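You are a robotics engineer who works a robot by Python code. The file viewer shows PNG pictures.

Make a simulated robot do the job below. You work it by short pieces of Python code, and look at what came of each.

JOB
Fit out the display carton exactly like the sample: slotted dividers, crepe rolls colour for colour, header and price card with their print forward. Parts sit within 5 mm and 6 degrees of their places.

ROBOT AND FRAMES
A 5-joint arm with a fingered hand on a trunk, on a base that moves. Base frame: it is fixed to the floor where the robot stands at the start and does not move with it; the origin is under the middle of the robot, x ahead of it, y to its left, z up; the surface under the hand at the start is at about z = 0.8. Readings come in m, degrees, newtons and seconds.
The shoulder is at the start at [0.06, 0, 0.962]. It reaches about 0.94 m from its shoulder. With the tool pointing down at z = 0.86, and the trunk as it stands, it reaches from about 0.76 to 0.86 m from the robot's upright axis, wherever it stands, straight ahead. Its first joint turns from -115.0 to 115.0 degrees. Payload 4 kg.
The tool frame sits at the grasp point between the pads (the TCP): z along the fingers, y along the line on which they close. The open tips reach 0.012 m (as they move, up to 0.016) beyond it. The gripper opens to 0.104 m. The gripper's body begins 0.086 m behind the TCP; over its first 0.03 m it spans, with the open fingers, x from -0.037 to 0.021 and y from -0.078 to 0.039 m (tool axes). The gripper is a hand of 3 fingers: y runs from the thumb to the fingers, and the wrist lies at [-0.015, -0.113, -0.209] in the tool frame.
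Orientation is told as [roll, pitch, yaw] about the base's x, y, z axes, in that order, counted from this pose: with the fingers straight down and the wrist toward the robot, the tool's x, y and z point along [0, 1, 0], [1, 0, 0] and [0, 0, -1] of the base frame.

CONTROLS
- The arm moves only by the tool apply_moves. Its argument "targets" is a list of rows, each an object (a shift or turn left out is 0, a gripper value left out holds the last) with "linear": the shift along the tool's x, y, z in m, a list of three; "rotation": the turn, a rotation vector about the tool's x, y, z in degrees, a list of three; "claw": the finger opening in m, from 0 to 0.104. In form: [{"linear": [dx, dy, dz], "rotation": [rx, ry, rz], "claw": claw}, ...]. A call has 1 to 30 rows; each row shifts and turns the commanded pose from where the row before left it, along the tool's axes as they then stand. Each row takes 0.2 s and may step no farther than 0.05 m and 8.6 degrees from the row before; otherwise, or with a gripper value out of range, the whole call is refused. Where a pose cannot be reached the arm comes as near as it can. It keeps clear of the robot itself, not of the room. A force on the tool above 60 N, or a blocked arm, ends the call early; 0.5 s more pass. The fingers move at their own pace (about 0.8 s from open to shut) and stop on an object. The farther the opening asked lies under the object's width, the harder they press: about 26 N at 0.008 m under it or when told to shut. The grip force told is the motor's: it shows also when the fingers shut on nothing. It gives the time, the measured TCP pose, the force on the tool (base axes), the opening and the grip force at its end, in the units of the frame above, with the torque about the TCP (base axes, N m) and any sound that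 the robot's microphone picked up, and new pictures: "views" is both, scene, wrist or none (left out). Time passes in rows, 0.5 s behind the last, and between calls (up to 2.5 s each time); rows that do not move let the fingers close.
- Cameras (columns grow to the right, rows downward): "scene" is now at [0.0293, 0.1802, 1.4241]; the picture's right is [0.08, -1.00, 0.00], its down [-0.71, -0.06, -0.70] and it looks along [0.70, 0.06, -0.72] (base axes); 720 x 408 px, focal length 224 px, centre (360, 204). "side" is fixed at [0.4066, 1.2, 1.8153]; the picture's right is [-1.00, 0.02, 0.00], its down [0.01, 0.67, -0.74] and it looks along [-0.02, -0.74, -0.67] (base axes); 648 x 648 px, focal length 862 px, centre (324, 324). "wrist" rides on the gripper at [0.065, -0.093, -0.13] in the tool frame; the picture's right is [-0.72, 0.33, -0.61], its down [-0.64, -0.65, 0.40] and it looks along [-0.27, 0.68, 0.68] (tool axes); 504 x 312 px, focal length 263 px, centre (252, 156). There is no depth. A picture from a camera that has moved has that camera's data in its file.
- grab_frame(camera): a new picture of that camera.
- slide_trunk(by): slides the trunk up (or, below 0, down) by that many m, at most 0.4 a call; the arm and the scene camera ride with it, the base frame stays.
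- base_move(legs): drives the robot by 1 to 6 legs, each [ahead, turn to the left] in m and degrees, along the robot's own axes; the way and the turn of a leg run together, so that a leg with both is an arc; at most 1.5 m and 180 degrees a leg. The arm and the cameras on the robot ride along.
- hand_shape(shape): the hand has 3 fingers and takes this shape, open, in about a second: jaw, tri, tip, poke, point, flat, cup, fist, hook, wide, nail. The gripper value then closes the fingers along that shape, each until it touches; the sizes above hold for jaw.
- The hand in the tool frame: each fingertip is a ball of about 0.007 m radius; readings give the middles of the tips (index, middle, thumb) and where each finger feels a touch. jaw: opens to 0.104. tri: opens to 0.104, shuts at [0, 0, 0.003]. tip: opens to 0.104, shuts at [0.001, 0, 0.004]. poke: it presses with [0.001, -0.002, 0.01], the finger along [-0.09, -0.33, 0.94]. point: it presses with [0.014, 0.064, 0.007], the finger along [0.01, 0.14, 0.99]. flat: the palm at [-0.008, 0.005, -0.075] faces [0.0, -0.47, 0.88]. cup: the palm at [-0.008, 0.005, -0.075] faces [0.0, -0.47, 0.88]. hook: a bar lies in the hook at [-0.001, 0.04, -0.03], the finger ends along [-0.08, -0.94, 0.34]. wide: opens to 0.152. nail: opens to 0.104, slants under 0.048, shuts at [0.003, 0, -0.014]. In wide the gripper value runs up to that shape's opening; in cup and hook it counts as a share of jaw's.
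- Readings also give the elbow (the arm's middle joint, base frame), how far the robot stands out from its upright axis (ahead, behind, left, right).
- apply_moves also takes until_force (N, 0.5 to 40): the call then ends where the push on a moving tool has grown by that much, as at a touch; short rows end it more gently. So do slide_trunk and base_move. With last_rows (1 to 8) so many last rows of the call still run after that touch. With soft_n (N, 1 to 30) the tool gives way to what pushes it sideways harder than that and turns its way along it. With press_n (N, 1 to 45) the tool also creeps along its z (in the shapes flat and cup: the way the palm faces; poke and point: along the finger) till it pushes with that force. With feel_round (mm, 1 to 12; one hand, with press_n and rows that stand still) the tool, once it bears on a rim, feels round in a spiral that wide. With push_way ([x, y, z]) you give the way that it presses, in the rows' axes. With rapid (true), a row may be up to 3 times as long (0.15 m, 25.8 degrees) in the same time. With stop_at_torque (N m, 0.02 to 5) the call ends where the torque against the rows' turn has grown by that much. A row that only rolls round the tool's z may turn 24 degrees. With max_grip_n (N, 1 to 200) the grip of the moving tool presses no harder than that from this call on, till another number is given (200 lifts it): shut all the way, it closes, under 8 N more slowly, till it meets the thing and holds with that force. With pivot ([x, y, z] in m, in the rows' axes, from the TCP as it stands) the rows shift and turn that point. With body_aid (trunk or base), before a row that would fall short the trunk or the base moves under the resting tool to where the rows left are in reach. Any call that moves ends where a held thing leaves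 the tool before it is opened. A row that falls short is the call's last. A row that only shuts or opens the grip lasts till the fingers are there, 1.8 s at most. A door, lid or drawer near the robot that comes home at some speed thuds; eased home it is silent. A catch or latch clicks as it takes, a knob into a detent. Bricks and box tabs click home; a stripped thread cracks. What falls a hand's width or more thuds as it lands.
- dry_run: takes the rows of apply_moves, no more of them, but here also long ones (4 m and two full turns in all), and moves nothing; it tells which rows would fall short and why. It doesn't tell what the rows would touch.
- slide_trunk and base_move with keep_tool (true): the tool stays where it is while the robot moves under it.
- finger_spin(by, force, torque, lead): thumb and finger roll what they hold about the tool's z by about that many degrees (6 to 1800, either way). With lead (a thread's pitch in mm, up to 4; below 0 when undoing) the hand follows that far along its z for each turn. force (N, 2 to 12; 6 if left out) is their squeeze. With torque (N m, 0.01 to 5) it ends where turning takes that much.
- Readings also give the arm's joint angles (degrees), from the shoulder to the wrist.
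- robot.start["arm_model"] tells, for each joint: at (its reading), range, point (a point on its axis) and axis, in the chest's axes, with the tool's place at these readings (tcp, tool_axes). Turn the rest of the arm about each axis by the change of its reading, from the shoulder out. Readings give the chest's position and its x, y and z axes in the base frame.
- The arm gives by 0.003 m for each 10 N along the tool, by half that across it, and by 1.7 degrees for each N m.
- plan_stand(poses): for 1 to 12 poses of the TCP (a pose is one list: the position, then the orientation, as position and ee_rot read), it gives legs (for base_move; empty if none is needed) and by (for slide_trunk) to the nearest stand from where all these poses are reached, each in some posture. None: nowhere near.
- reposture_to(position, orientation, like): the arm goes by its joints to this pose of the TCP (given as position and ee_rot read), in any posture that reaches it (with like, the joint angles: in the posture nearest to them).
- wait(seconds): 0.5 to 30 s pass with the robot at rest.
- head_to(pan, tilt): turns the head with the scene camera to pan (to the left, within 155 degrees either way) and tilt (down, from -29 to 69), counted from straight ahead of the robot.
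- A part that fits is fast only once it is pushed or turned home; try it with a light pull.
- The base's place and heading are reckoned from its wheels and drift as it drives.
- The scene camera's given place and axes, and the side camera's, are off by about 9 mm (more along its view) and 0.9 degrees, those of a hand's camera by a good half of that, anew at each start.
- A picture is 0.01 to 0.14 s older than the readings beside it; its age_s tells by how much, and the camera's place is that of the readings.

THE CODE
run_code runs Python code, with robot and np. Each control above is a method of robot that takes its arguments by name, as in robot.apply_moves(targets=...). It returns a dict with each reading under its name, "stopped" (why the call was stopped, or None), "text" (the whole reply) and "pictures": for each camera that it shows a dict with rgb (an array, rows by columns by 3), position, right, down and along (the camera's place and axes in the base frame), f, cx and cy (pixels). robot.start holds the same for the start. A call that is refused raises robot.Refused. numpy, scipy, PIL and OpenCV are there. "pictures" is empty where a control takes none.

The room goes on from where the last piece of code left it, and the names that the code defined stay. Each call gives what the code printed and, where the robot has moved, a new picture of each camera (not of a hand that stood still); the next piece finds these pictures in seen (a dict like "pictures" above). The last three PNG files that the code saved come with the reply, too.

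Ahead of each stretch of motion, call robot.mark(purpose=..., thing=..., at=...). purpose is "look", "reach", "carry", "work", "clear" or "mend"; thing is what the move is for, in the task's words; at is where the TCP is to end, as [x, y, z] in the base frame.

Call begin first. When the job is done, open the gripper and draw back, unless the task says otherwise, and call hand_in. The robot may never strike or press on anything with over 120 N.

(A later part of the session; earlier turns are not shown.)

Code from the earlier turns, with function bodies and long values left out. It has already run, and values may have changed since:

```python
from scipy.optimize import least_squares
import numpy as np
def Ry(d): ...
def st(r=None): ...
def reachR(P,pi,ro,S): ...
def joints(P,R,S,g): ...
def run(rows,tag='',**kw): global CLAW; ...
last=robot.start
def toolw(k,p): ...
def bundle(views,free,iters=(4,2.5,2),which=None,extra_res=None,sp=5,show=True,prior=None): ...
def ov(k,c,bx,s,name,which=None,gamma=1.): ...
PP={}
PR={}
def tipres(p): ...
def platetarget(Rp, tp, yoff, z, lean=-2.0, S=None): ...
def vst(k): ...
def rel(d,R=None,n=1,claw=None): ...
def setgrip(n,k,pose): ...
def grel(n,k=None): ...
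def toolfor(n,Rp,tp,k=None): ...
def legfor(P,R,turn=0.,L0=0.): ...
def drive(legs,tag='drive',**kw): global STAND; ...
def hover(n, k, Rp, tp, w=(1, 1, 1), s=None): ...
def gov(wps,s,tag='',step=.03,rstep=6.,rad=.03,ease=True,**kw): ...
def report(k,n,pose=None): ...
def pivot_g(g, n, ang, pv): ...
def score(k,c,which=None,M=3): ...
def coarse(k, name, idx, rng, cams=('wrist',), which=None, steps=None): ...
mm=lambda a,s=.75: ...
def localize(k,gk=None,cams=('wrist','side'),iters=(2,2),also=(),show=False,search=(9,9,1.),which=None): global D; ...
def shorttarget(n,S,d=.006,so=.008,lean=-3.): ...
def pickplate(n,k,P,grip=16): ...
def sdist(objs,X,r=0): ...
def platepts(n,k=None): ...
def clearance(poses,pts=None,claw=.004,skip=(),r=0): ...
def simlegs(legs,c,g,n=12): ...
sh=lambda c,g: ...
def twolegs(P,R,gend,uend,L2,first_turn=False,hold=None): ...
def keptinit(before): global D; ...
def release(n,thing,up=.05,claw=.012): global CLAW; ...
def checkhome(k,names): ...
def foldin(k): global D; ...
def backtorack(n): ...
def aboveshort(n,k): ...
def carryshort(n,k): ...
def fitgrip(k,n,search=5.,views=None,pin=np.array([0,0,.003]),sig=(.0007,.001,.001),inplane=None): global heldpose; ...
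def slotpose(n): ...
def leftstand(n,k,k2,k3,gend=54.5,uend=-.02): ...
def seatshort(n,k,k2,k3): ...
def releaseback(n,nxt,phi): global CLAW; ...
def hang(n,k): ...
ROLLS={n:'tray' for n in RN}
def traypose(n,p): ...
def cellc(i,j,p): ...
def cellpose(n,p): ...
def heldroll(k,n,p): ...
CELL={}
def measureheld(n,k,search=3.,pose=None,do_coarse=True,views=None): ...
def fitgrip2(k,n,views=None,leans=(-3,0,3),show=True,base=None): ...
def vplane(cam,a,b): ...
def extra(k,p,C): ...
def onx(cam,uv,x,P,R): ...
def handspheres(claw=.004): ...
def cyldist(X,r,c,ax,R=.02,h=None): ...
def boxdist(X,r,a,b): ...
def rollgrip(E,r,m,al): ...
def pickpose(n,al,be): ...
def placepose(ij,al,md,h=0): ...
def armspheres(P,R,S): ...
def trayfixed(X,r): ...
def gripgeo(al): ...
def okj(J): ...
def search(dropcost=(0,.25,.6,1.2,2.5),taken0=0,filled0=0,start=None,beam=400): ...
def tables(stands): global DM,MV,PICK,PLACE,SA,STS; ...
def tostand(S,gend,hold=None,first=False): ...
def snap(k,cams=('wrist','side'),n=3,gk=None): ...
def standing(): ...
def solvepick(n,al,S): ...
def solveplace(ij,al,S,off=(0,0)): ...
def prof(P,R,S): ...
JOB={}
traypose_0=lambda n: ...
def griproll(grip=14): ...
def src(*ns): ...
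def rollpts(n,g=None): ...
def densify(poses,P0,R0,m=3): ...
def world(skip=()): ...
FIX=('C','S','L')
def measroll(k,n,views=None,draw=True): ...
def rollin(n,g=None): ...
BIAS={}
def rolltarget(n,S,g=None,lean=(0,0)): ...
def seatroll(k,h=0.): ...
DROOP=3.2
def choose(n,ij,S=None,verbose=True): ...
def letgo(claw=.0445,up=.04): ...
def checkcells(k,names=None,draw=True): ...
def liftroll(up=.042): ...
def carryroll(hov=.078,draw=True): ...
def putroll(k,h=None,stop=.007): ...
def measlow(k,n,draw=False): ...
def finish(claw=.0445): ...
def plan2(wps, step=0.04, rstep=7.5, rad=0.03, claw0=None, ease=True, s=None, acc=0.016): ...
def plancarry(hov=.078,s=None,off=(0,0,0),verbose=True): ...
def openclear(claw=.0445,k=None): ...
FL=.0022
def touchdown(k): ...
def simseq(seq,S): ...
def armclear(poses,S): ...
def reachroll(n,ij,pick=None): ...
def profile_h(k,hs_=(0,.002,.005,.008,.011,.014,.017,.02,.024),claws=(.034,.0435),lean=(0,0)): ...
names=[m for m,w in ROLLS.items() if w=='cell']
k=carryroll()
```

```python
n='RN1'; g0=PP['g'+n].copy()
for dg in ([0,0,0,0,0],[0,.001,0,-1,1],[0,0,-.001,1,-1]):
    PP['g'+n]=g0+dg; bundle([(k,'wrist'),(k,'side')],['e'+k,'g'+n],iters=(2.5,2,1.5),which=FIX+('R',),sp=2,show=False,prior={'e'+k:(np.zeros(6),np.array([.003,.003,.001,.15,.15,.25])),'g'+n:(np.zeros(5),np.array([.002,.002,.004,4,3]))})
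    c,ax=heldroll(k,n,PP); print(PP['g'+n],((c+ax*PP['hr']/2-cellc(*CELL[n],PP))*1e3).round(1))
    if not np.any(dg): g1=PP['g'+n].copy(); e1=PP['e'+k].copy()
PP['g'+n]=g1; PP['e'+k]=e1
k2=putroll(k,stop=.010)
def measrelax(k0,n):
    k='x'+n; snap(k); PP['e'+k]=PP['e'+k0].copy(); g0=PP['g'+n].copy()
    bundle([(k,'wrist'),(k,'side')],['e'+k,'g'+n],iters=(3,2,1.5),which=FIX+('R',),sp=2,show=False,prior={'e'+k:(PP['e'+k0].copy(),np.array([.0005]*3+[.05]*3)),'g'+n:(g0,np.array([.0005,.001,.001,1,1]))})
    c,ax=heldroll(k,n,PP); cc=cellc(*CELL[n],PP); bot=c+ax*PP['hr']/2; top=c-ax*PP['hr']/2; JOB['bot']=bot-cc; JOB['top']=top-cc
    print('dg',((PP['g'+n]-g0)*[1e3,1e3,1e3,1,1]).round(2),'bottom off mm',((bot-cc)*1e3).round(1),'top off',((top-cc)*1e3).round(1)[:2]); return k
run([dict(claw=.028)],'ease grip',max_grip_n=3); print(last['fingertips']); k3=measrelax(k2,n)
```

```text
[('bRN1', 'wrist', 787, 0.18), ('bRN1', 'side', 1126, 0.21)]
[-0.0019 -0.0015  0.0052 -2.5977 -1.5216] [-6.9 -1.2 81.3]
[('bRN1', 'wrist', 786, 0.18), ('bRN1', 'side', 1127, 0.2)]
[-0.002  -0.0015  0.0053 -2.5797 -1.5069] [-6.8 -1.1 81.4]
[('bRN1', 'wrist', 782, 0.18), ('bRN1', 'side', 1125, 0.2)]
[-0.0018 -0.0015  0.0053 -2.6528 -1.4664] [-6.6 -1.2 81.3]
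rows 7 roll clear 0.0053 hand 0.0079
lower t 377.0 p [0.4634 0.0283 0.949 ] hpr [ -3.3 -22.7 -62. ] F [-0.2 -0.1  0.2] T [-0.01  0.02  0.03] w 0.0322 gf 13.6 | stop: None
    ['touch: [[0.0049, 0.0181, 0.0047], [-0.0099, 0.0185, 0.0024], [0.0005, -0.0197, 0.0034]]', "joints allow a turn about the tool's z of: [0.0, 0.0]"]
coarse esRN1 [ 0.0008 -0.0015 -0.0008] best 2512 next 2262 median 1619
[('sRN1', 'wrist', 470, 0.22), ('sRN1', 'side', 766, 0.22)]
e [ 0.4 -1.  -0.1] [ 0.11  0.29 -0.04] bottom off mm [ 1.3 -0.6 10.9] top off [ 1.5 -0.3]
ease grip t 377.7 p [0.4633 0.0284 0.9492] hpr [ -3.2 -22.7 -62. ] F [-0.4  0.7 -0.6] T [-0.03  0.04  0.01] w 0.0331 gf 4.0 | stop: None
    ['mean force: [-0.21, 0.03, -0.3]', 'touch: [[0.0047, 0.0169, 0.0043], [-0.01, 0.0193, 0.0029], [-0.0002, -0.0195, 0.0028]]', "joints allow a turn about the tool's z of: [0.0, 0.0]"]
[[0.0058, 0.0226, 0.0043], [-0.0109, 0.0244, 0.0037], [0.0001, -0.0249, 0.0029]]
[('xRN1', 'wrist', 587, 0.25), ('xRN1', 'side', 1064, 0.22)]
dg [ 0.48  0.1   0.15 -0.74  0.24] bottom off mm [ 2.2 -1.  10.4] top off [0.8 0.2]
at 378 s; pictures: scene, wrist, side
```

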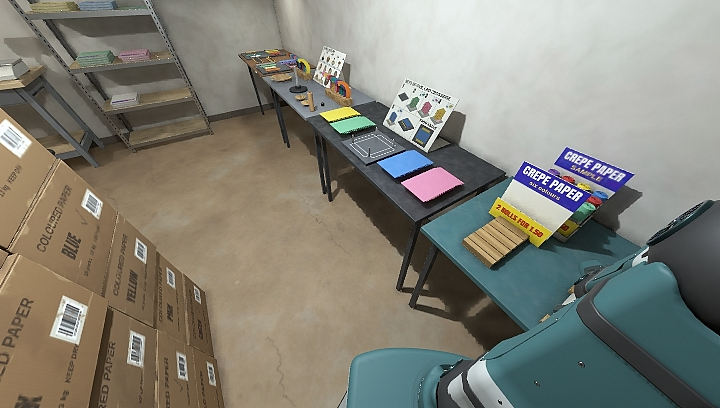

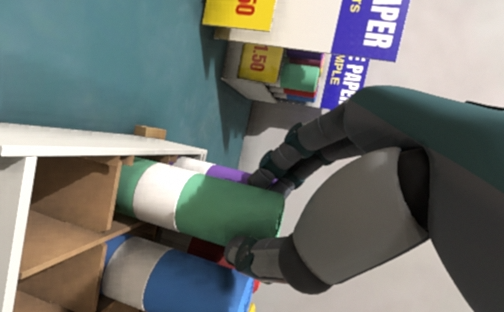

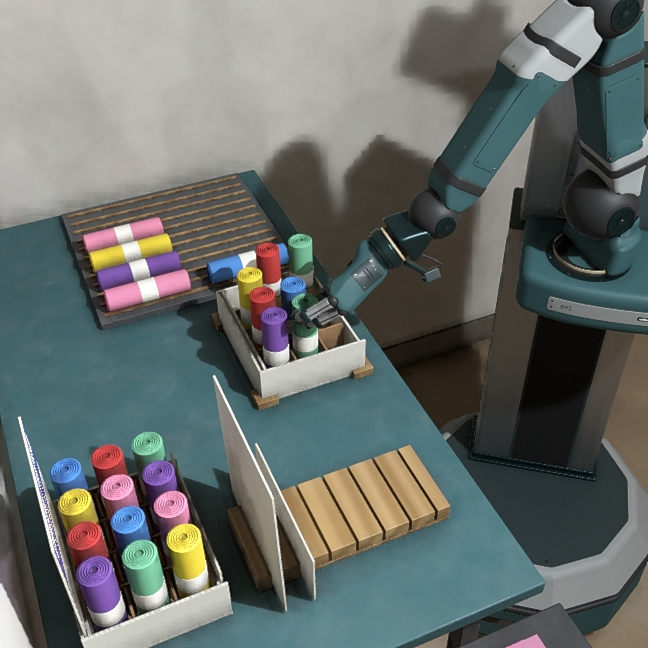

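```python
touchdown(k3)
assert openclear(.0435)>1 and JOB['bot'][2]<.0045
PRC=(np.array([0,0,0,0,.0004]),np.array([.005,.005,.3,.3,.0003]))
def finish(claw=.0435):
    n=JOB['n']; letgo(claw); PR['c'+n]=PRC; k='r'+n; snap(k); PP['e'+k]=PP['es'+n].copy(); coarse(k,'e'+k,(0,1,2),(mm(3),mm(3),mm(1.5)),which=FIX+tuple(m for m in ROLLS if m!=n))
    coarse(k,'c'+n,(0,1),(mm(5.25),mm(5.25)),cams=('wrist','side'),which=(n,)); names=[m for m,w in ROLLS.items() if w=='cell']; old={m:PP['c'+m].copy() for m in names}
    pr={'c'+m:(old[m],np.array([.001,.001,.15,.15,.0003])) for m in names if m!=n}; pr['e'+k]=(np.zeros(6),np.array([.003,.003,.001,.15,.15,.25]))
    bundle([(k,'wrist'),(k,'side')],['e'+k]+['c'+m for m in names],iters=(2.5,2,1.5),which=FIX+('R',),sp=3,show=False,prior=pr)
    print(n,CELL[n],'off mm',(PP['c'+n][[0,1,4]]*1e3).round(1),'tilt',PP['c'+n][2:4].round(1),'| others',{m:(PP['c'+m][:2]*1e3).round(1).tolist() for m in names if m!=n})
finish()
```

```text
set down t 378.6 p [0.4619 0.0299 0.9395] hpr [ -3.  -22.7 -61.9] F [-0.9  0.1 -0.1] T [ 0.    0.01 -0.01] w 0.0347 gf 3.0 | stop: None
    ['touch: [[0.0048, 0.0171, 0.0055], [-0.0097, 0.018, 0.0031], [-0.0012, -0.0196, 0.0032]]', "joints allow a turn about the tool's z of: [0.0, 0.0]"]
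coarse etRN1_ [0.     0.0008 0.    ] best 2321 next 2016 median 1392
[('tRN1_', 'wrist', 469, 0.29), ('tRN1_', 'side', 766, 0.22)]
e [ 0.4 -0.1 -0.1] [0.18 0.47 0.01] bottom off mm [0.2 0.2 1.9] top off [-1.1  0.9]
open 0.0435 clear of [('RN2', np.float64(7.0))]
let go t 380.5 p [0.4613 0.0314 0.9804] hpr [ -2.9 -22.7 -61.9] F [-0.2 -0.2  0.2] T [-0.01  0.03  0.01] w 0.0414 gf 0.0 | stop: None
    ["joints allow a turn about the tool's z of: [0.0, 0.0]"]
coarse erRN1 [-0.0008  0.0008  0.0008] best 2756 next 2538 median 1880
coarse cRN1 [ 0.0023 -0.0015] best 400 next 359 median 246
[('rRN1', 'wrist', 529, 0.17), ('rRN1', 'side', 762, 0.21)]
RN1 (1, 0) off mm [ 1.4 -0.9  0.5] tilt [-0. -0.] | others {'RF4': [-1.8, -2.8], 'RF5': [2.7, 1.6], 'RN2': [-0.8, 1.1], 'RN3': [-1.9, 0.1], 'RN4': [-3.3, 1.0], 'RN5': [-1.0, -1.8]}
at 381 s; pictures: scene, wrist, side
```

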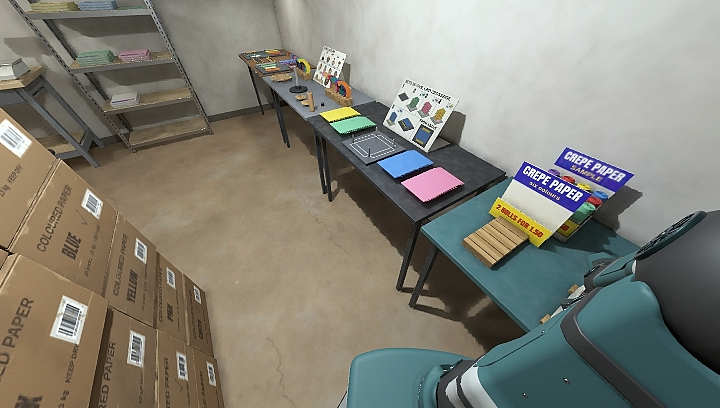

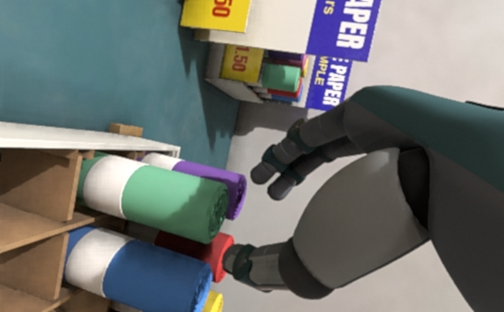

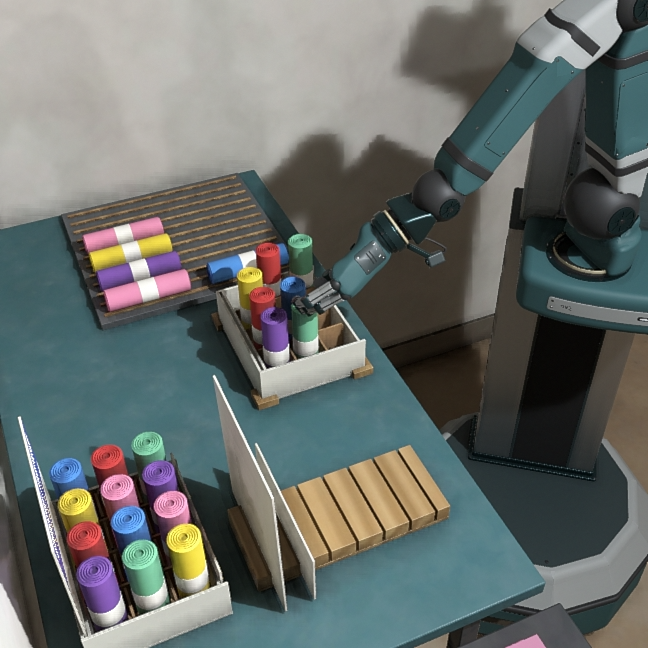

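```python
from scipy.optimize import minimize
def nomgrip(al):
    # roll's foot and axis in the tool frame for a grip at angle al, with the usual droop
    P,R=rollgrip(np.zeros(3),np.array([1.,0,0]),np.array([0,0,-1.]),al); a=Ry(DROOP)@[1,0,0]
    return R.T@(np.array([0,0,-.0])+a*PP['hr']-P),R.T@a
def solvelean(bt,at,ij,S,lean,off=(0,0),x0=None):
    T=cellc(*ij,PP)+np.r_[off,0]
    f=lambda x:np.r_[x[:3]+reachR(x[:3],x[3],x[4],S)@bt-T,((reachR(x[:3],x[3],x[4],S)@at)[:2]+np.radians(lean))*.1]
    x=least_squares(f,np.r_[T+[0,0,.135],-18,-58] if x0 is None else x0,x_scale=[.01,.01,.01,3,3]).x
    return x[:3],reachR(x[:3],x[3],x[4],S),x
HO=handspheres(.0435); HC=handspheres(.034)
def handgap(P,R,h=FL,sp=None):
    sp=np.vstack([HO,HC]) if sp is None else sp; X=P+[0,0,h]+sp[:,:3]@R.T
    return min(cyldist(X,sp[:,3],*c,h=.0741).min() for c in standing())
def leanmap(bt,at,ij,S,mags=(0,1.5,2.2,3.),verbose=True,h=FL):
    out=[]
    for mg in mags:
        best=None
        for a in (np.arange(0,360,20) if mg else [0]):
            l=mg*np.array([np.cos(np.radians(a)),np.sin(np.radians(a))]); P,R,x=solvelean(bt,at,ij,S,l); d=handgap(P,R,h)
            if best is None or d>best[0]: best=(d,a,l,P,R)
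        hneed=next((hh for hh in np.arange(0,.03,.001) if handgap(best[3],best[4],FL+hh)>.0012),.03)
        out.append(best)
        if verbose: print('   lean %.1f dir %d gap %.1f drop needed %.0f'%(mg,best[1],best[0]*1e3,hneed*1e3),end=';')
    if verbose: print()
    return out
S=st()['S']
for n,ij in (('RF3',(1,2)),('RF3',(0,1)),('RN0',(2,3))):
    for al in range(36,62,4):
        a=solvepick(n,al,S)
        if a is None: continue
        print(n,ij,'al',al,'be %.1f tray %.1f rolls %.1f carton %.1f'%(a['be'],a['fix']*1e3,a['mt']*1e3,a['mc']*1e3))
        if min(a['fix'],a['mt'])>.001 and a['mc']>.008: leanmap(*nomgrip(al),ij,S)
```

```text
RF3 (1, 2) al 36 be 13.4 tray -0.6 rolls 5.2 carton 50.0
RF3 (1, 2) al 40 be 10.7 tray 0.0 rolls 4.4 carton 50.0
RF3 (1, 2) al 44 be 8.0 tray 0.8 rolls 3.7 carton 50.0
RF3 (1, 2) al 48 be 5.0 tray 1.7 rolls 2.7 carton 50.0
   lean 0.0 dir 0 gap -4.6 drop needed 12;   lean 1.5 dir 220 gap -3.7 drop needed 10;   lean 2.2 dir 220 gap -3.1 drop needed 8;   lean 3.0 dir 220 gap -2.2 drop needed 7;
RF3 (1, 2) al 52 be 1.7 tray 2.9 rolls 1.2 carton 50.0
   lean 0.0 dir 0 gap -6.4 drop needed 13;   lean 1.5 dir 140 gap -2.5 drop needed 9;   lean 2.2 dir 180 gap -1.9 drop needed 7;   lean 3.0 dir 200 gap -1.7 drop needed 6;
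RF3 (1, 2) al 56 be -2.1 tray 4.6 rolls -0.6 carton 50.0
RF3 (1, 2) al 60 be -7.0 tray 7.0 rolls -2.1 carton 50.0
RF3 (0, 1) al 36 be 13.4 tray -0.6 rolls 5.2 carton 50.0
RF3 (0, 1) al 40 be 10.7 tray 0.0 rolls 4.4 carton 50.0
RF3 (0, 1) al 44 be 8.0 tray 0.8 rolls 3.7 carton 50.0
RF3 (0, 1) al 48 be 5.0 tray 1.7 rolls 2.7 carton 50.0
   lean 0.0 dir 0 gap -2.3 drop needed 12;   lean 1.5 dir 120 gap 2.0 drop needed 0;   lean 2.2 dir 120 gap 4.1 drop needed 0;   lean 3.0 dir 120 gap 6.4 drop needed 0;
RF3 (0, 1) al 52 be 1.7 tray 2.9 rolls 1.2 carton 50.0
   lean 0.0 dir 0 gap -4.4 drop needed 13;   lean 1.5 dir 120 gap -0.2 drop needed 6;   lean 2.2 dir 120 gap 1.8 drop needed 0;   lean 3.0 dir 120 gap 4.2 drop needed 0;
RF3 (0, 1) al 56 be -2.1 tray 4.6 rolls -0.6 carton 50.0
RF3 (0, 1) al 60 be -7.0 tray 7.0 rolls -2.1 carton 50.0
RN0 (2, 3) al 36 be 13.4 tray -0.2 rolls 50.0 carton 50.0
RN0 (2, 3) al 40 be 10.7 tray 0.4 rolls 50.0 carton 48.9
RN0 (2, 3) al 44 be 7.9 tray 1.2 rolls 50.0 carton 45.4
   lean 0.0 dir 0 gap -11.7 drop needed 20;   lean 1.5 dir 0 gap -8.9 drop needed 16;   lean 2.2 dir 0 gap -7.2 drop needed 15;   lean 3.0 dir 0 gap -6.0 drop needed 13;
RN0 (2, 3) al 48 be 4.9 tray 2.1 rolls 50.0 carton 43.5
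   lean 0.0 dir 0 gap -10.5 drop needed 20;   lean 1.5 dir 0 gap -8.8 drop needed 17;   lean 2.2 dir 0 gap -7.1 drop needed 14;   lean 3.0 dir 0 gap -5.0 drop needed 12;
RN0 (2, 3) al 52 be 1.6 tray 3.2 rolls 50.0 carton 43.7
   lean 0.0 dir 0 gap -9.4 drop needed 20;   lean 1.5 dir 0 gap -8.5 drop needed 17;   lean 2.2 dir 0 gap -6.9 drop needed 14;   lean 3.0 dir 0 gap -4.9 drop needed 12;
RN0 (2, 3) al 56 be -2.3 tray 4.9 rolls 50.0 carton 46.5
   lean 0.0 dir 0 gap -9.1 drop needed 19;   lean 1.5 dir 0 gap -7.4 drop needed 17;   lean 2.2 dir 0 gap -6.3 drop needed 15;   lean 3.0 dir 0 gap -4.3 drop needed 11;
RN0 (2, 3) al 60 be -7.2 tray 7.3 rolls 50.0 carton 50.0
   lean 0.0 dir 0 gap -9.2 drop needed 19;   lean 1.5 dir 0 gap -6.2 drop needed 17;   lean 2.2 dir 0 gap -5.3 drop needed 15;   lean 3.0 dir 0 gap -3.5 drop needed 11;
at 381 s; pictures: none, as the robot has not moved
```

```python
s=st(); dirv=np.array([np.cos(np.radians(s['g'])),np.sin(np.radians(s['g'])),0])
for ij in ((1,2),(2,3)):
    for al in (36,42,48,54):
        print(ij,'al',al)
        for t in (-.25,-.2,-.15,-.1,-.05,0):
            S=s['S']+t*dirv; o=leanmap(*nomgrip(al),ij,S,mags=(0,2.2),verbose=False); P,R=o[0][3:5]
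            print('   t %.2f md %.0f gap %.1f / %.1f (dir %d) reach %.2f'%(t,np.degrees(np.arctan2(R[1,1],R[0,1]))-90,o[0][0]*1e3,o[1][0]*1e3,o[1][1],joints(P,R,S,45)[5]))
```

```text
(1, 2) al 36
   t -0.25 md -38 gap -16.1 / -12.8 (dir 300) reach 0.45
   t -0.20 md -42 gap -16.1 / -11.1 (dir 300) reach 0.42
   t -0.15 md -46 gap -15.0 / -10.6 (dir 260) reach 0.39
   t -0.10 md -50 gap -12.6 / -10.6 (dir 260) reach 0.36
   t -0.05 md -55 gap -12.2 / -9.4 (dir 320) reach 0.34
   t 0.00 md -60 gap -11.6 / -6.7 (dir 280) reach 0.32
(1, 2) al 42
   t -0.25 md -41 gap -13.1 / -10.4 (dir 300) reach 0.46
   t -0.20 md -45 gap -13.2 / -8.5 (dir 300) reach 0.43
   t -0.15 md -49 gap -12.6 / -7.1 (dir 280) reach 0.40
   t -0.10 md -53 gap -10.2 / -7.0 (dir 260) reach 0.38
   t -0.05 md -58 gap -8.6 / -5.9 (dir 320) reach 0.35
   t 0.00 md -63 gap -8.3 / -4.8 (dir 260) reach 0.34
(1, 2) al 48
   t -0.25 md -45 gap -10.2 / -7.2 (dir 300) reach 0.48
   t -0.20 md -48 gap -10.2 / -5.2 (dir 300) reach 0.44
   t -0.15 md -52 gap -9.7 / -3.7 (dir 280) reach 0.42
   t -0.10 md -57 gap -7.0 / -3.5 (dir 260) reach 0.39
   t -0.05 md -61 gap -5.1 / -3.2 (dir 240) reach 0.37
   t 0.00 md -66 gap -4.6 / -3.1 (dir 220) reach 0.35
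(1, 2) al 54
   t -0.25 md -49 gap -7.4 / -3.2 (dir 300) reach 0.49
   t -0.20 md -53 gap -7.4 / -2.8 (dir 260) reach 0.46
   t -0.15 md -57 gap -5.8 / -2.3 (dir 240) reach 0.43
   t -0.10 md -61 gap -3.1 / -2.0 (dir 220) reach 0.41
   t -0.05 md -66 gap -5.3 / -2.0 (dir 200) reach 0.39
   t 0.00 md -71 gap -7.3 / -2.1 (dir 160) reach 0.37
(2, 3) al 36
   t -0.25 md -43 gap -15.8 / -10.3 (dir 280) reach 0.50
   t -0.20 md -47 gap -14.1 / -10.3 (dir 260) reach 0.47
   t -0.15 md -50 gap -12.0 / -10.4 (dir 280) reach 0.45
   t -0.10 md -54 gap -11.9 / -10.0 (dir 320) reach 0.42
   t -0.05 md -59 gap -11.9 / -9.5 (dir 0) reach 0.40
   t 0.00 md -63 gap -12.6 / -9.5 (dir 0) reach 0.39
(2, 3) al 42
   t -0.25 md -46 gap -12.8 / -7.4 (dir 300) reach 0.51
   t -0.20 md -50 gap -11.7 / -7.4 (dir 300) reach 0.48
   t -0.15 md -53 gap -9.6 / -7.7 (dir 320) reach 0.46
   t -0.10 md -57 gap -10.0 / -7.3 (dir 340) reach 0.44
   t -0.05 md -62 gap -11.6 / -7.3 (dir 0) reach 0.42
   t 0.00 md -66 gap -12.3 / -7.3 (dir 0) reach 0.40
(2, 3) al 48
   t -0.25 md -50 gap -9.9 / -4.4 (dir 320) reach 0.53
   t -0.20 md -53 gap -8.8 / -4.9 (dir 340) reach 0.50
   t -0.15 md -57 gap -9.0 / -5.1 (dir 0) reach 0.47
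   t -0.10 md -61 gap -10.5 / -5.2 (dir 340) reach 0.45
   t -0.05 md -65 gap -10.5 / -6.4 (dir 340) reach 0.43
   t 0.00 md -70 gap -10.5 / -7.1 (dir 0) reach 0.42
(2, 3) al 54
   t -0.25 md -54 gap -6.8 / -2.5 (dir 340) reach 0.54
   t -0.20 md -58 gap -8.4 / -3.2 (dir 340) reach 0.51
   t -0.15 md -61 gap -8.8 / -4.5 (dir 340) reach 0.49
   t -0.10 md -65 gap -8.8 / -5.7 (dir 340) reach 0.47
   t -0.05 md -70 gap -8.8 / -6.4 (dir 0) reach 0.45
   t 0.00 md -74 gap -9.0 / -6.7 (dir 0) reach 0.43
at 381 s; pictures: none, as the robot has not moved
```

```python
_run=run
def reachroll2(n,ij,pick=None):
    global run
    run=lambda rows,tag='',**kw:_run(rows,tag,max_grip_n=14,**kw)
    try: return reachroll(n,ij,pick)
    finally: run=_run
k=reachroll2('RF3',(1,2))
```

```text
RF3 (1, 2) al 49 be 4.2 margins mm: tray 2.0 rolls 2.4 carton rolls 50.0 | md -67 drop 15 mm ok True
rows 23 zt 0.02 clearance 0.0151 0.0151 arm 0.122
above RF3 t 385.6 p [ 0.5909 -0.4435  0.8727] hpr [-43.4 -18.4  66.1] F [ 0.4 -0.6  0.7] T [0.   0.01 0.04] w 0.0443 gf 0.0 | stop: None
    ["joints allow a turn about the tool's z of: [0.0, 0.0]"]
coarse eaRF3 [-0.0008  0.0023] best 1219 next 1082 median 579
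[('aRF3', 'wrist', 178, 0.2), ('aRF3', 'side', 731, 0.23)]
e [-1.   2.5  0.2] [ 0.09 -0.01  0.02] roll off [-0.0001  0.0004  0.028 ] to go mm [  2.3  -0.3 -34.4] turn left [ 0.1  -0.05 -0.22]
at 386 s; pictures: scene, wrist, side, ow.png
```

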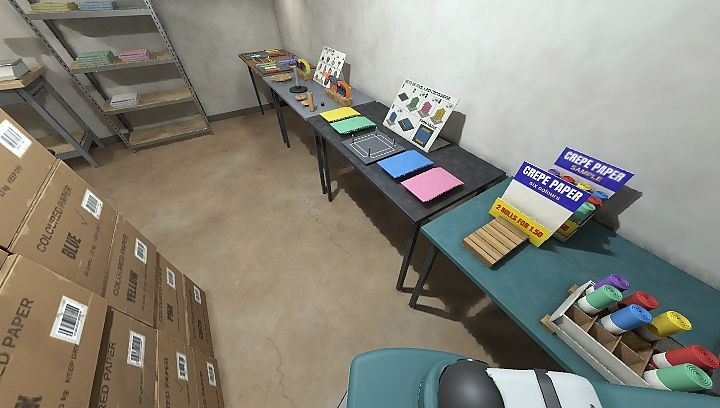

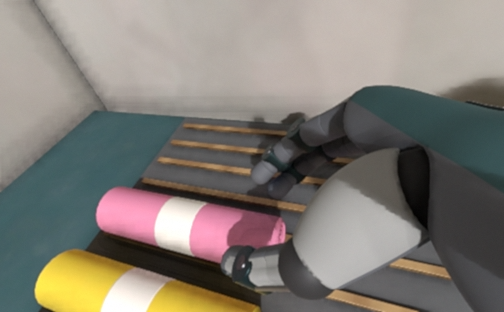

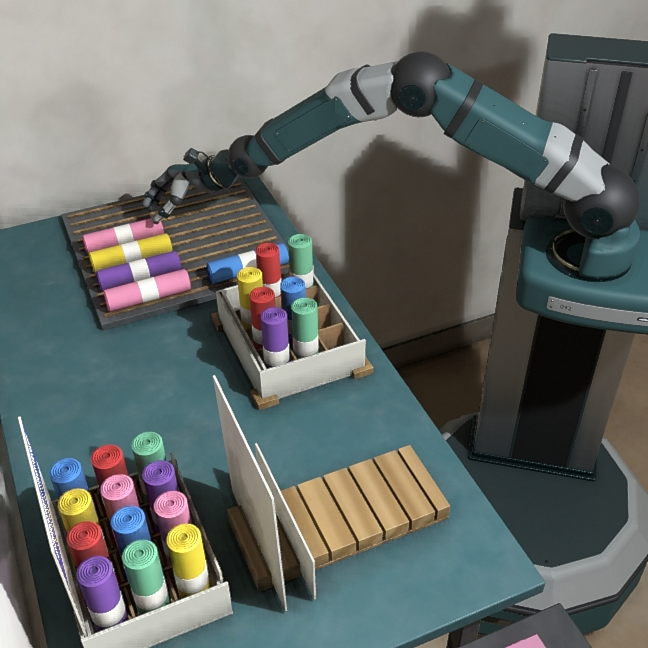

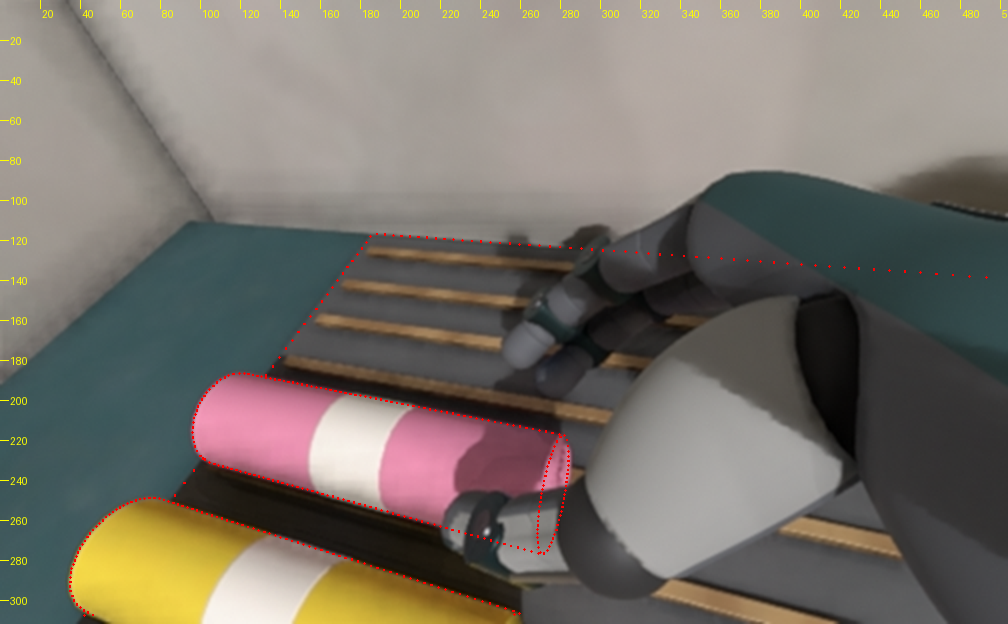

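```python
def blendgrip():
    n=JOB['n']; g=PP['g'+n].copy(); new=.6*(g[3:]+[.85,-.5])+.4*np.array([-2.8,-.6]); d=np.radians(new-g[3:])
    g[1]+=d[1]*.06; g[2]-=d[0]*.06; g[3:]=new; PP['g'+n]=g; print('blend',g)
griproll(); liftroll()
assert last['grip_width']>.03
blendgrip()
k=carryroll(); profile_h(k)
```

```text
down t 387.4 p [ 0.5939 -0.444   0.8398] hpr [-43.3 -18.4  66.1] F [-0.1  0.1  0. ] T [ 0.01 -0.01 -0.01] w 0.0443 gf 0.1 | stop: None
    ["joints allow a turn about the tool's z of: [0.0, 0.0]"]
shut t 388.6 p [ 0.5938 -0.4442  0.8401] hpr [-43.2 -18.4  66.2] F [-0.2  1.4 -0.1] T [ 0.03 -0.   -0.02] w 0.0334 gf 13.6 | stop: None
    ['mean force: [0.18, 0.01, 0.07]', 'touch: [[0.0049, 0.0182, 0.0052], [-0.0097, 0.0194, 0.0034], [-0.0006, -0.0205, 0.003]]', "joints allow a turn about the tool's z of: [0.0, 0.0]"]
[[0.0056, 0.0217, 0.0033], [-0.0107, 0.0243, 0.0043], [0.0004, -0.0247, 0.0032]]
lift RF3 t 389.8 p [ 0.5936 -0.4448  0.8799] hpr [-43.4 -18.2  66.1] F [-0.2 -0.6 -0.8] T [ 0.01  0.01 -0.04] w 0.033 gf 14.2 | stop: None
    ['touch: [[0.0043, 0.0181, 0.0055], [-0.0098, 0.0187, 0.0028], [-0.0014, -0.0198, 0.0029]]', "joints allow a turn about the tool's z of: [0.0, 0.0]"]
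coarse gRF3 [-0.002 -0.001  0.25   0.   ] best 902 next 882 median 602
[('lRF3', 'wrist', 206, 0.24), ('lRF3', 'side', 569, 0.23)]
g [-0.4  0.2  3.6] [-2.39 -0.3 ]
blend [-0.0004 -0.0003  0.0032 -2.0461 -0.7225]
carry rows 24 zc 0.105 f1 0.3 clear far 25.6 all: roll 10.6 hand 35.2 J [ 68.8  -6.2  71.   -1.2 -52.5   0.4] [ 95.9  55.  127.7  18.8  64.3   0.6]
hover RF3 t 395.2 p [ 0.4634 -0.076   1.0197] hpr [-15.8 -15.4 -52.2] F [-0.4 -0.1  0. ] T [0.01 0.02 0.04] w 0.0329 gf 14.0 | stop: None
    ['touch: [[0.0057, 0.018, 0.0059], [-0.0101, 0.0192, 0.0028], [0.0001, -0.0189, 0.0035]]', "joints allow a turn about the tool's z of: [0.0, 0.0]"]
coarse ebRF3 [-0.0008 -0.0008  0.    ] best 4407 next 3641 median 2810
coarse gRF3 [2.  1.5] best 555 next 528 median 504
[('bRF3', 'wrist', 904, 0.24), ('bRF3', 'side', 769, 0.19)]
e [-0.7 -0.6 -0. ] [0.04 0.09 0.04] g [-0.9  0.4  1.8] [-1.05 -0.26]
bottom off mm [-0.5  4.9 79.2] top off [-0.7  1.7] tilt 1.3
0.034 0:-5.1(11,s5) 2:-4.5(11,s5) 5:-2.3(11,s5) 8:-0.7(11,s4) 11:0.8(11,s4) 14:3.0(11,s4) 17:5.0(11,s2) 20:6.8(11,s2) 24:9.7(11,s2)
0.0435 0:-5.1(22,s13) 2:-4.1(22,s13) 5:-3.7(22,s12) 8:-2.0(22,s12) 11:-0.9(22,s11) 14:1.0(22,s11) 17:3.4(22,s11) 20:6.0(22,s11) 24:9.2(22,s0)
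at 395 s; pictures: scene, wrist, side, ow.png, os.png
```

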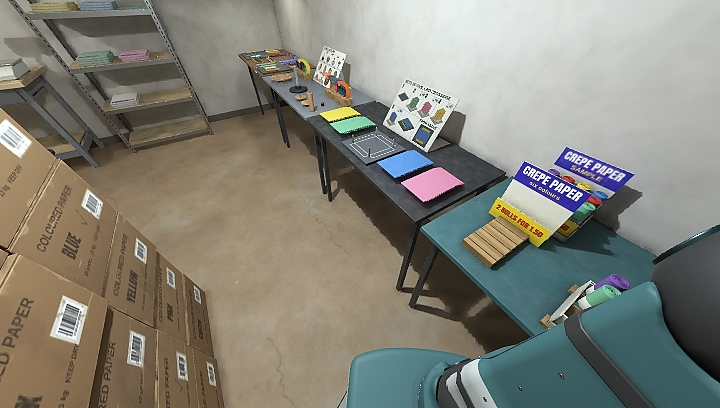

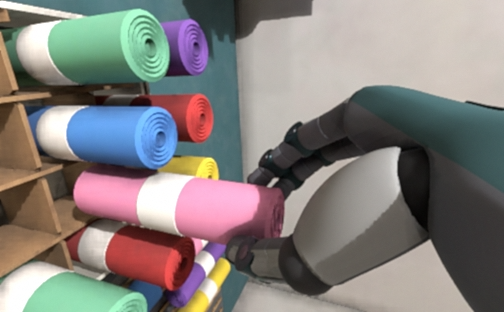

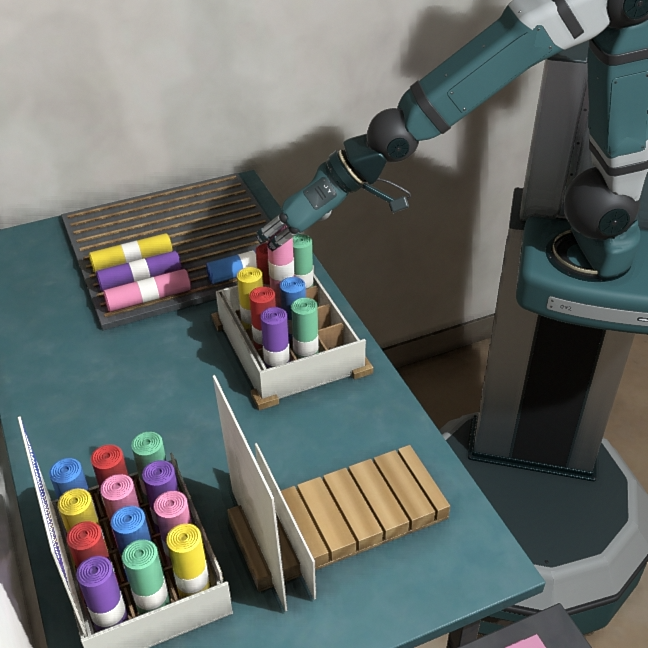

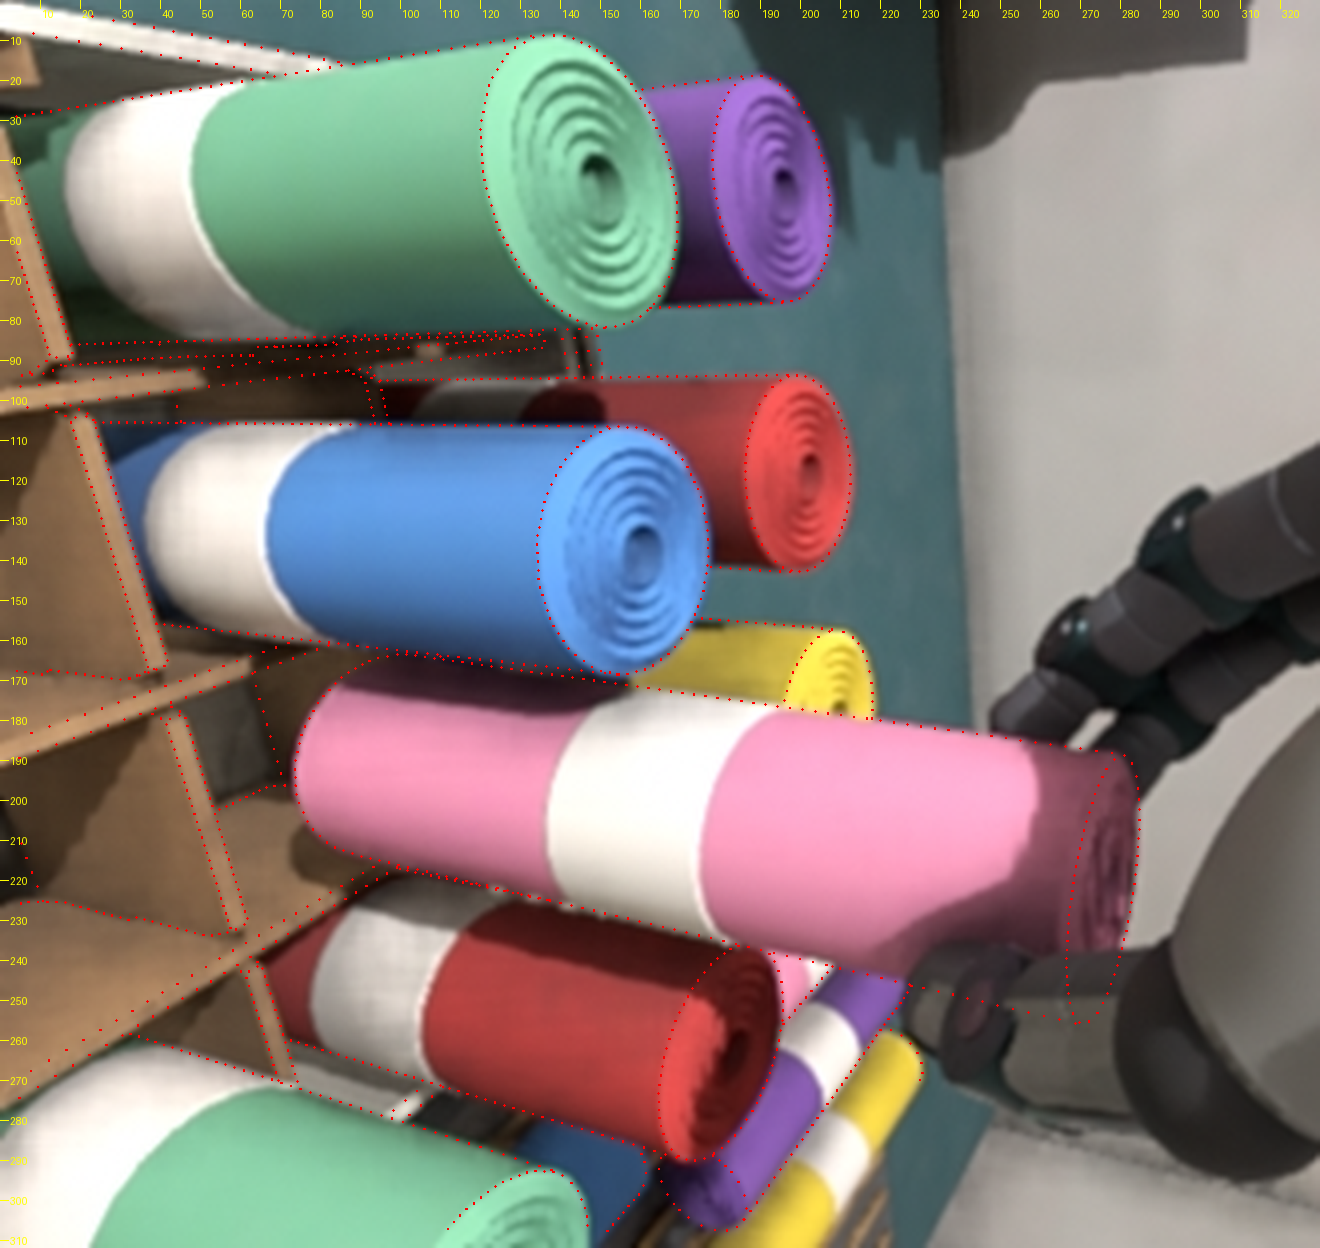

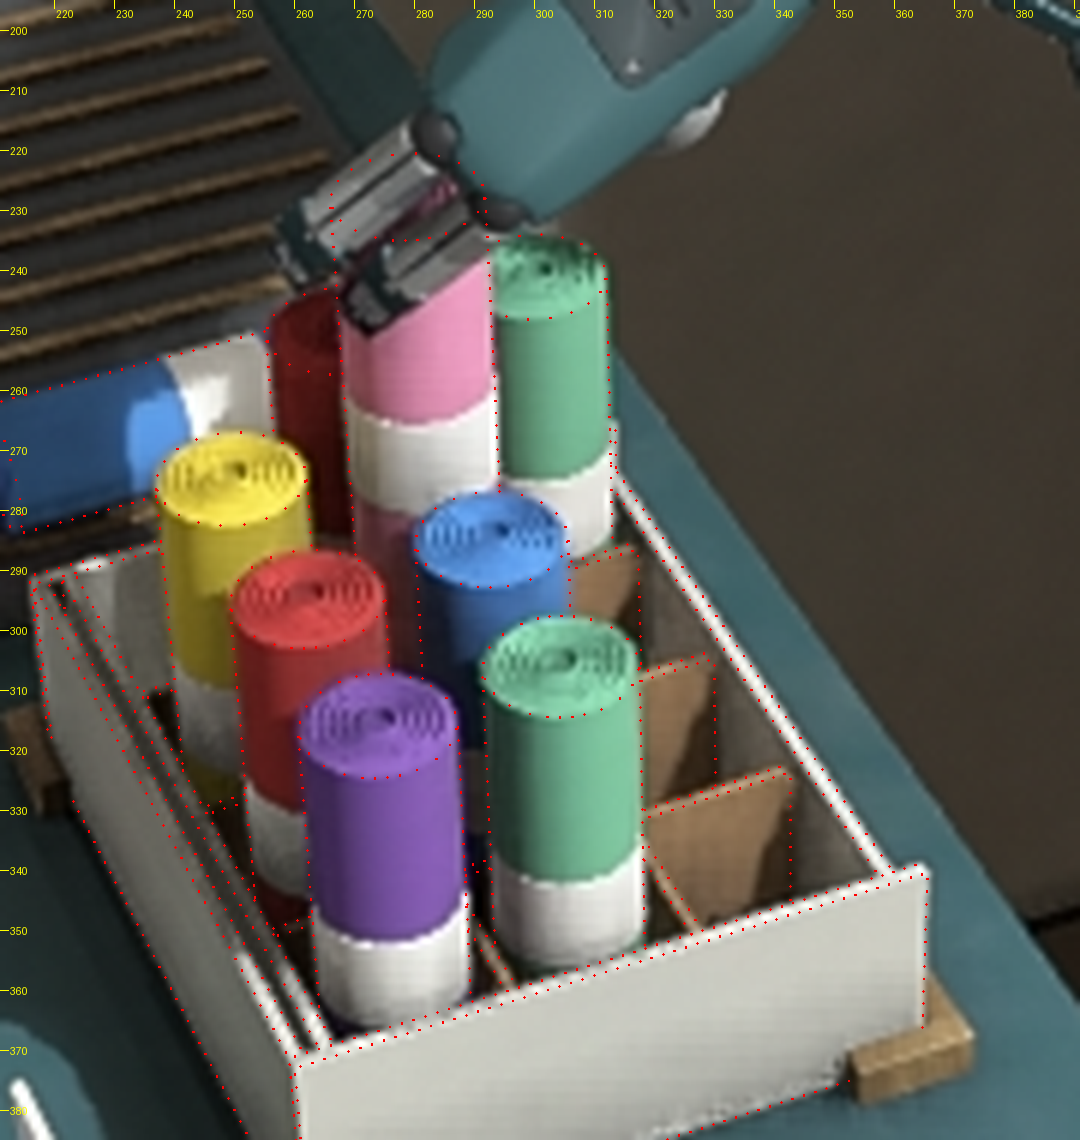

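```python
def settle(k,h):
    n=JOB['n']; P,R=toolw(k,PP); b=JOB['bot']; d=np.r_[BIAS.get(CELL[n],(0,0))-(b[:2]*.65+JOB['top'][:2]*.35),0]; hh=b[2]-h
    run(rel(d+[0,0,-hh*.4],R,1)+rel([0,0,-hh*.6],R,2),'last bit',until_force=2.5,max_grip_n=3)
    k3='t'+n+'_'; snap(k3); PP['e'+k3]=PP['e'+k].copy(); measlow(k3,n); P,R=toolw(k3,PP); print('gap closed %.1f open %.1f'%(handgap(P,R,0,HC)*1e3,handgap(P,R,0,handspheres(.0415))*1e3)); return k3
k2=putroll(k,stop=.021)
assert np.linalg.norm(JOB['bot'][:2])<.0045
k3=settle(k2,.013)
ov(k3,'wrist',(100,60,330,312),5,'ow.png',which=FIX+('R',))
```

```text
rows 6 roll clear 0.0049 hand 0.0036
lower t 398.0 p [ 0.4644 -0.0785  0.9609] hpr [-15.9 -15.4 -54.2] F [0.3 0.7 0. ] T [ 0.02 -0.06 -0.01] w 0.0328 gf 14.2 | stop: None
    ['touch: [[0.0045, 0.0181, 0.0051], [-0.0108, 0.019, 0.0025], [-0.001, -0.0187, 0.0035]]', "joints allow a turn about the tool's z of: [0.0, 0.0]"]
coarse esRF3 [0.0008 0.0008 0.    ] best 4322 next 3630 median 2916
[('sRF3', 'wrist', 842, 0.3), ('sRF3', 'side', 742, 0.19)]
e [-0.3  0.1  0.2] [0.05 0.09 0.07] bottom off mm [-0.6 -1.9 21.4] top off [ 0.2 -1.1]
last bit t 399.1 p [ 0.4649 -0.0765  0.9529] hpr [-15.7 -15.5 -54.2] F [ 0.2 -0.4  0. ] T [ 0.02 -0.02  0.01] w 0.0349 gf 3.3 | stop: None
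    ['touch: [[0.0054, 0.0181, 0.0041], [-0.0105, 0.0181, 0.0024], [-0.0011, -0.0212, 0.0025]]', "joints allow a turn about the tool's z of: [0.0, 0.0]"]
coarse etRF3_ [-0.0008 -0.0008 -0.0015] best 4193 next 3567 median 2743
[('tRF3_', 'wrist', 822, 0.33), ('tRF3_', 'side', 728, 0.19)]
e [-0.9 -0.2 -0.9] [-0.01  0.3  -0.04] bottom off mm [-0.9 -0.1 12.3] top off [0.3 0.7]
gap closed 0.8 open 0.2
at 399 s; pictures: scene, wrist, side, ow.png
```

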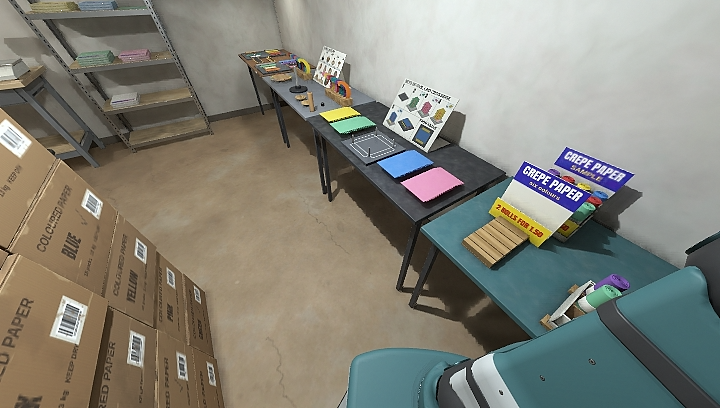

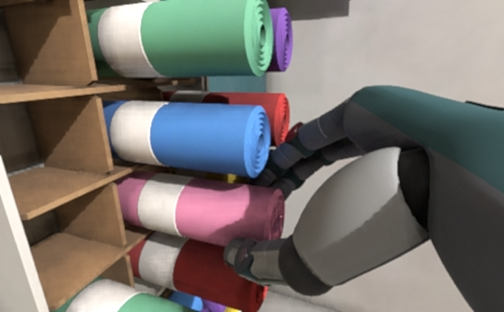

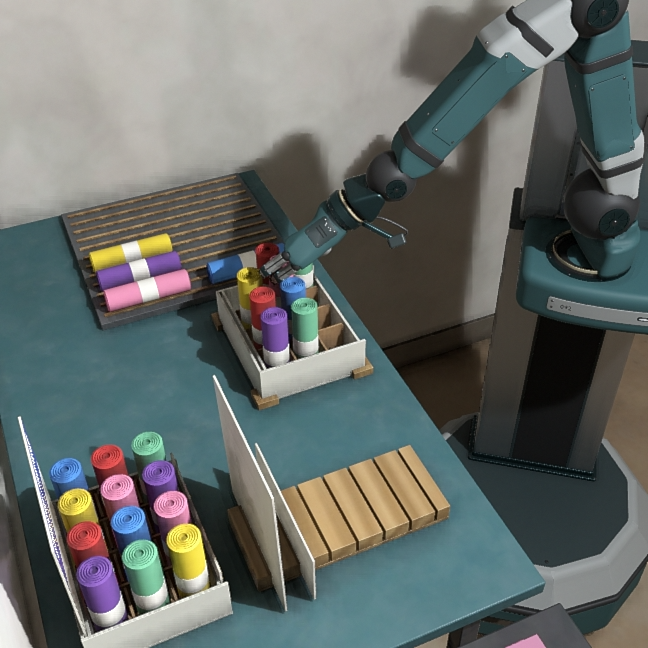

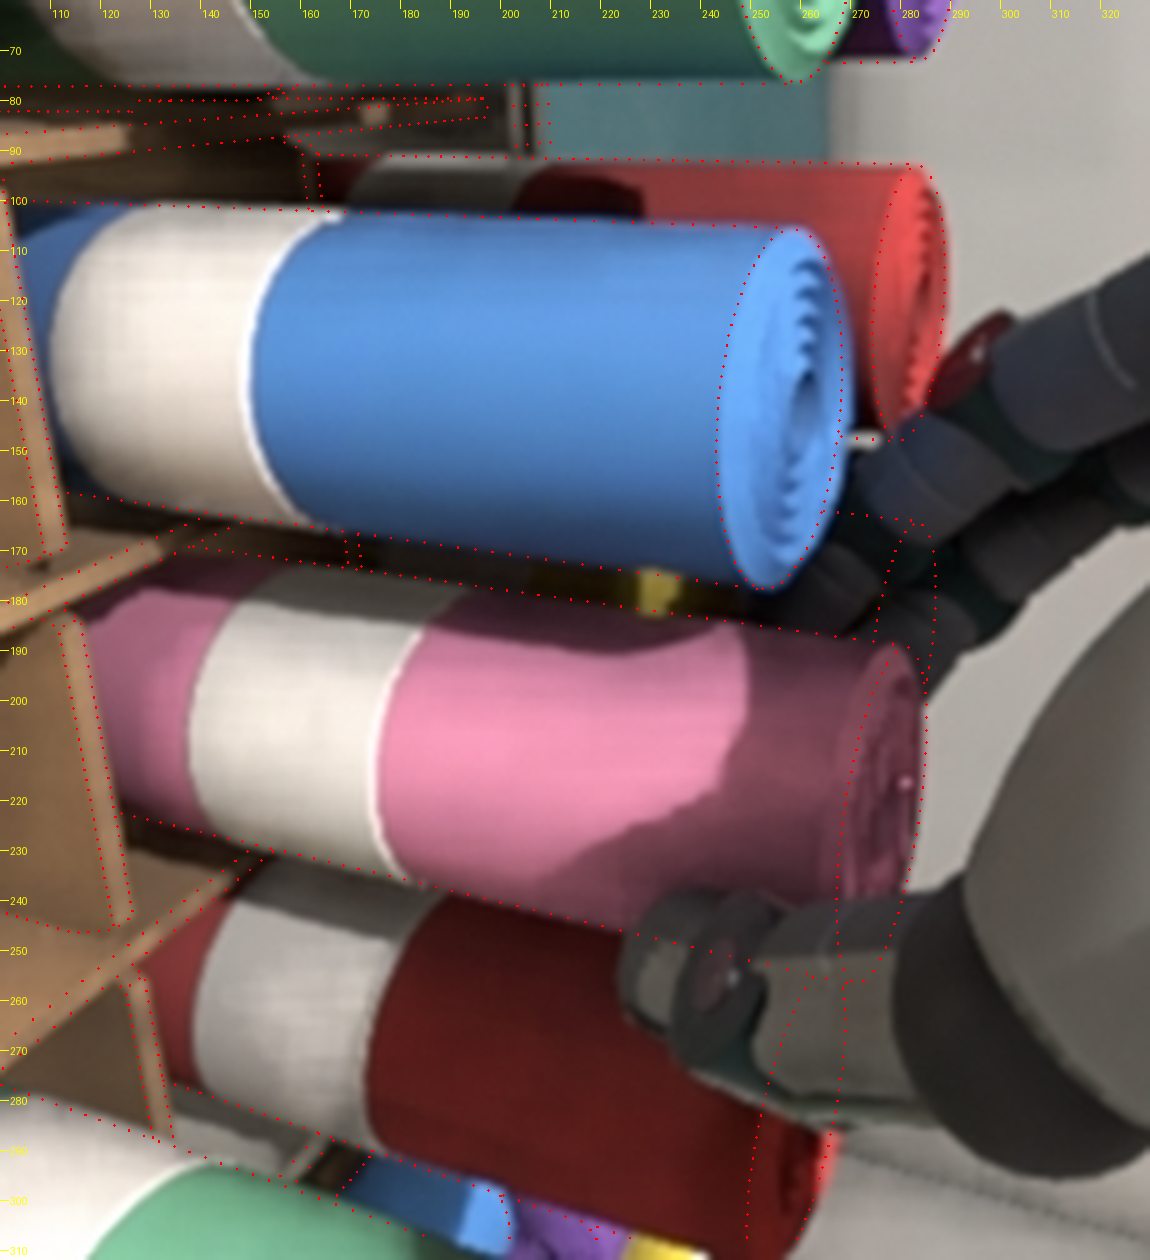

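```python
_letgo=letgo
letgo=lambda claw:_letgo(claw,up=.032)
finish()
ov('rRF3','wrist',(0,0,330,312),4,'ow.png',which=FIX+('R',))
```

```text
let go t 401.0 p [ 0.4632 -0.0773  0.9851] hpr [-15.9 -15.4 -54.2] F [-0.1 -0.1  0.3] T [ 0.03 -0.01  0.02] w 0.0421 gf 0.1 | stop: None
    ["joints allow a turn about the tool's z of: [0.0, 0.0]"]
coarse erRF3 [-0.0008  0.      0.    ] best 4674 next 3730 median 3276
coarse cRF3 [0.     0.0023] best 502 next 445 median 349
[('rRF3', 'wrist', 906, 0.25), ('rRF3', 'side', 757, 0.19)]
RF3 (1, 2) off mm [-0.3  2.7  0.5] tilt [ 0.  -0.1] | others {'RF4': [-1.4, -2.8], 'RF5': [3.2, 1.5], 'RN1': [1.4, -0.7], 'RN2': [-0.7, 1.2], 'RN3': [-1.8, 0.0], 'RN4': [-3.3, 0.9], 'RN5': [-0.7, -2.0]}
at 401 s; pictures: scene, wrist, side, ow.png
```

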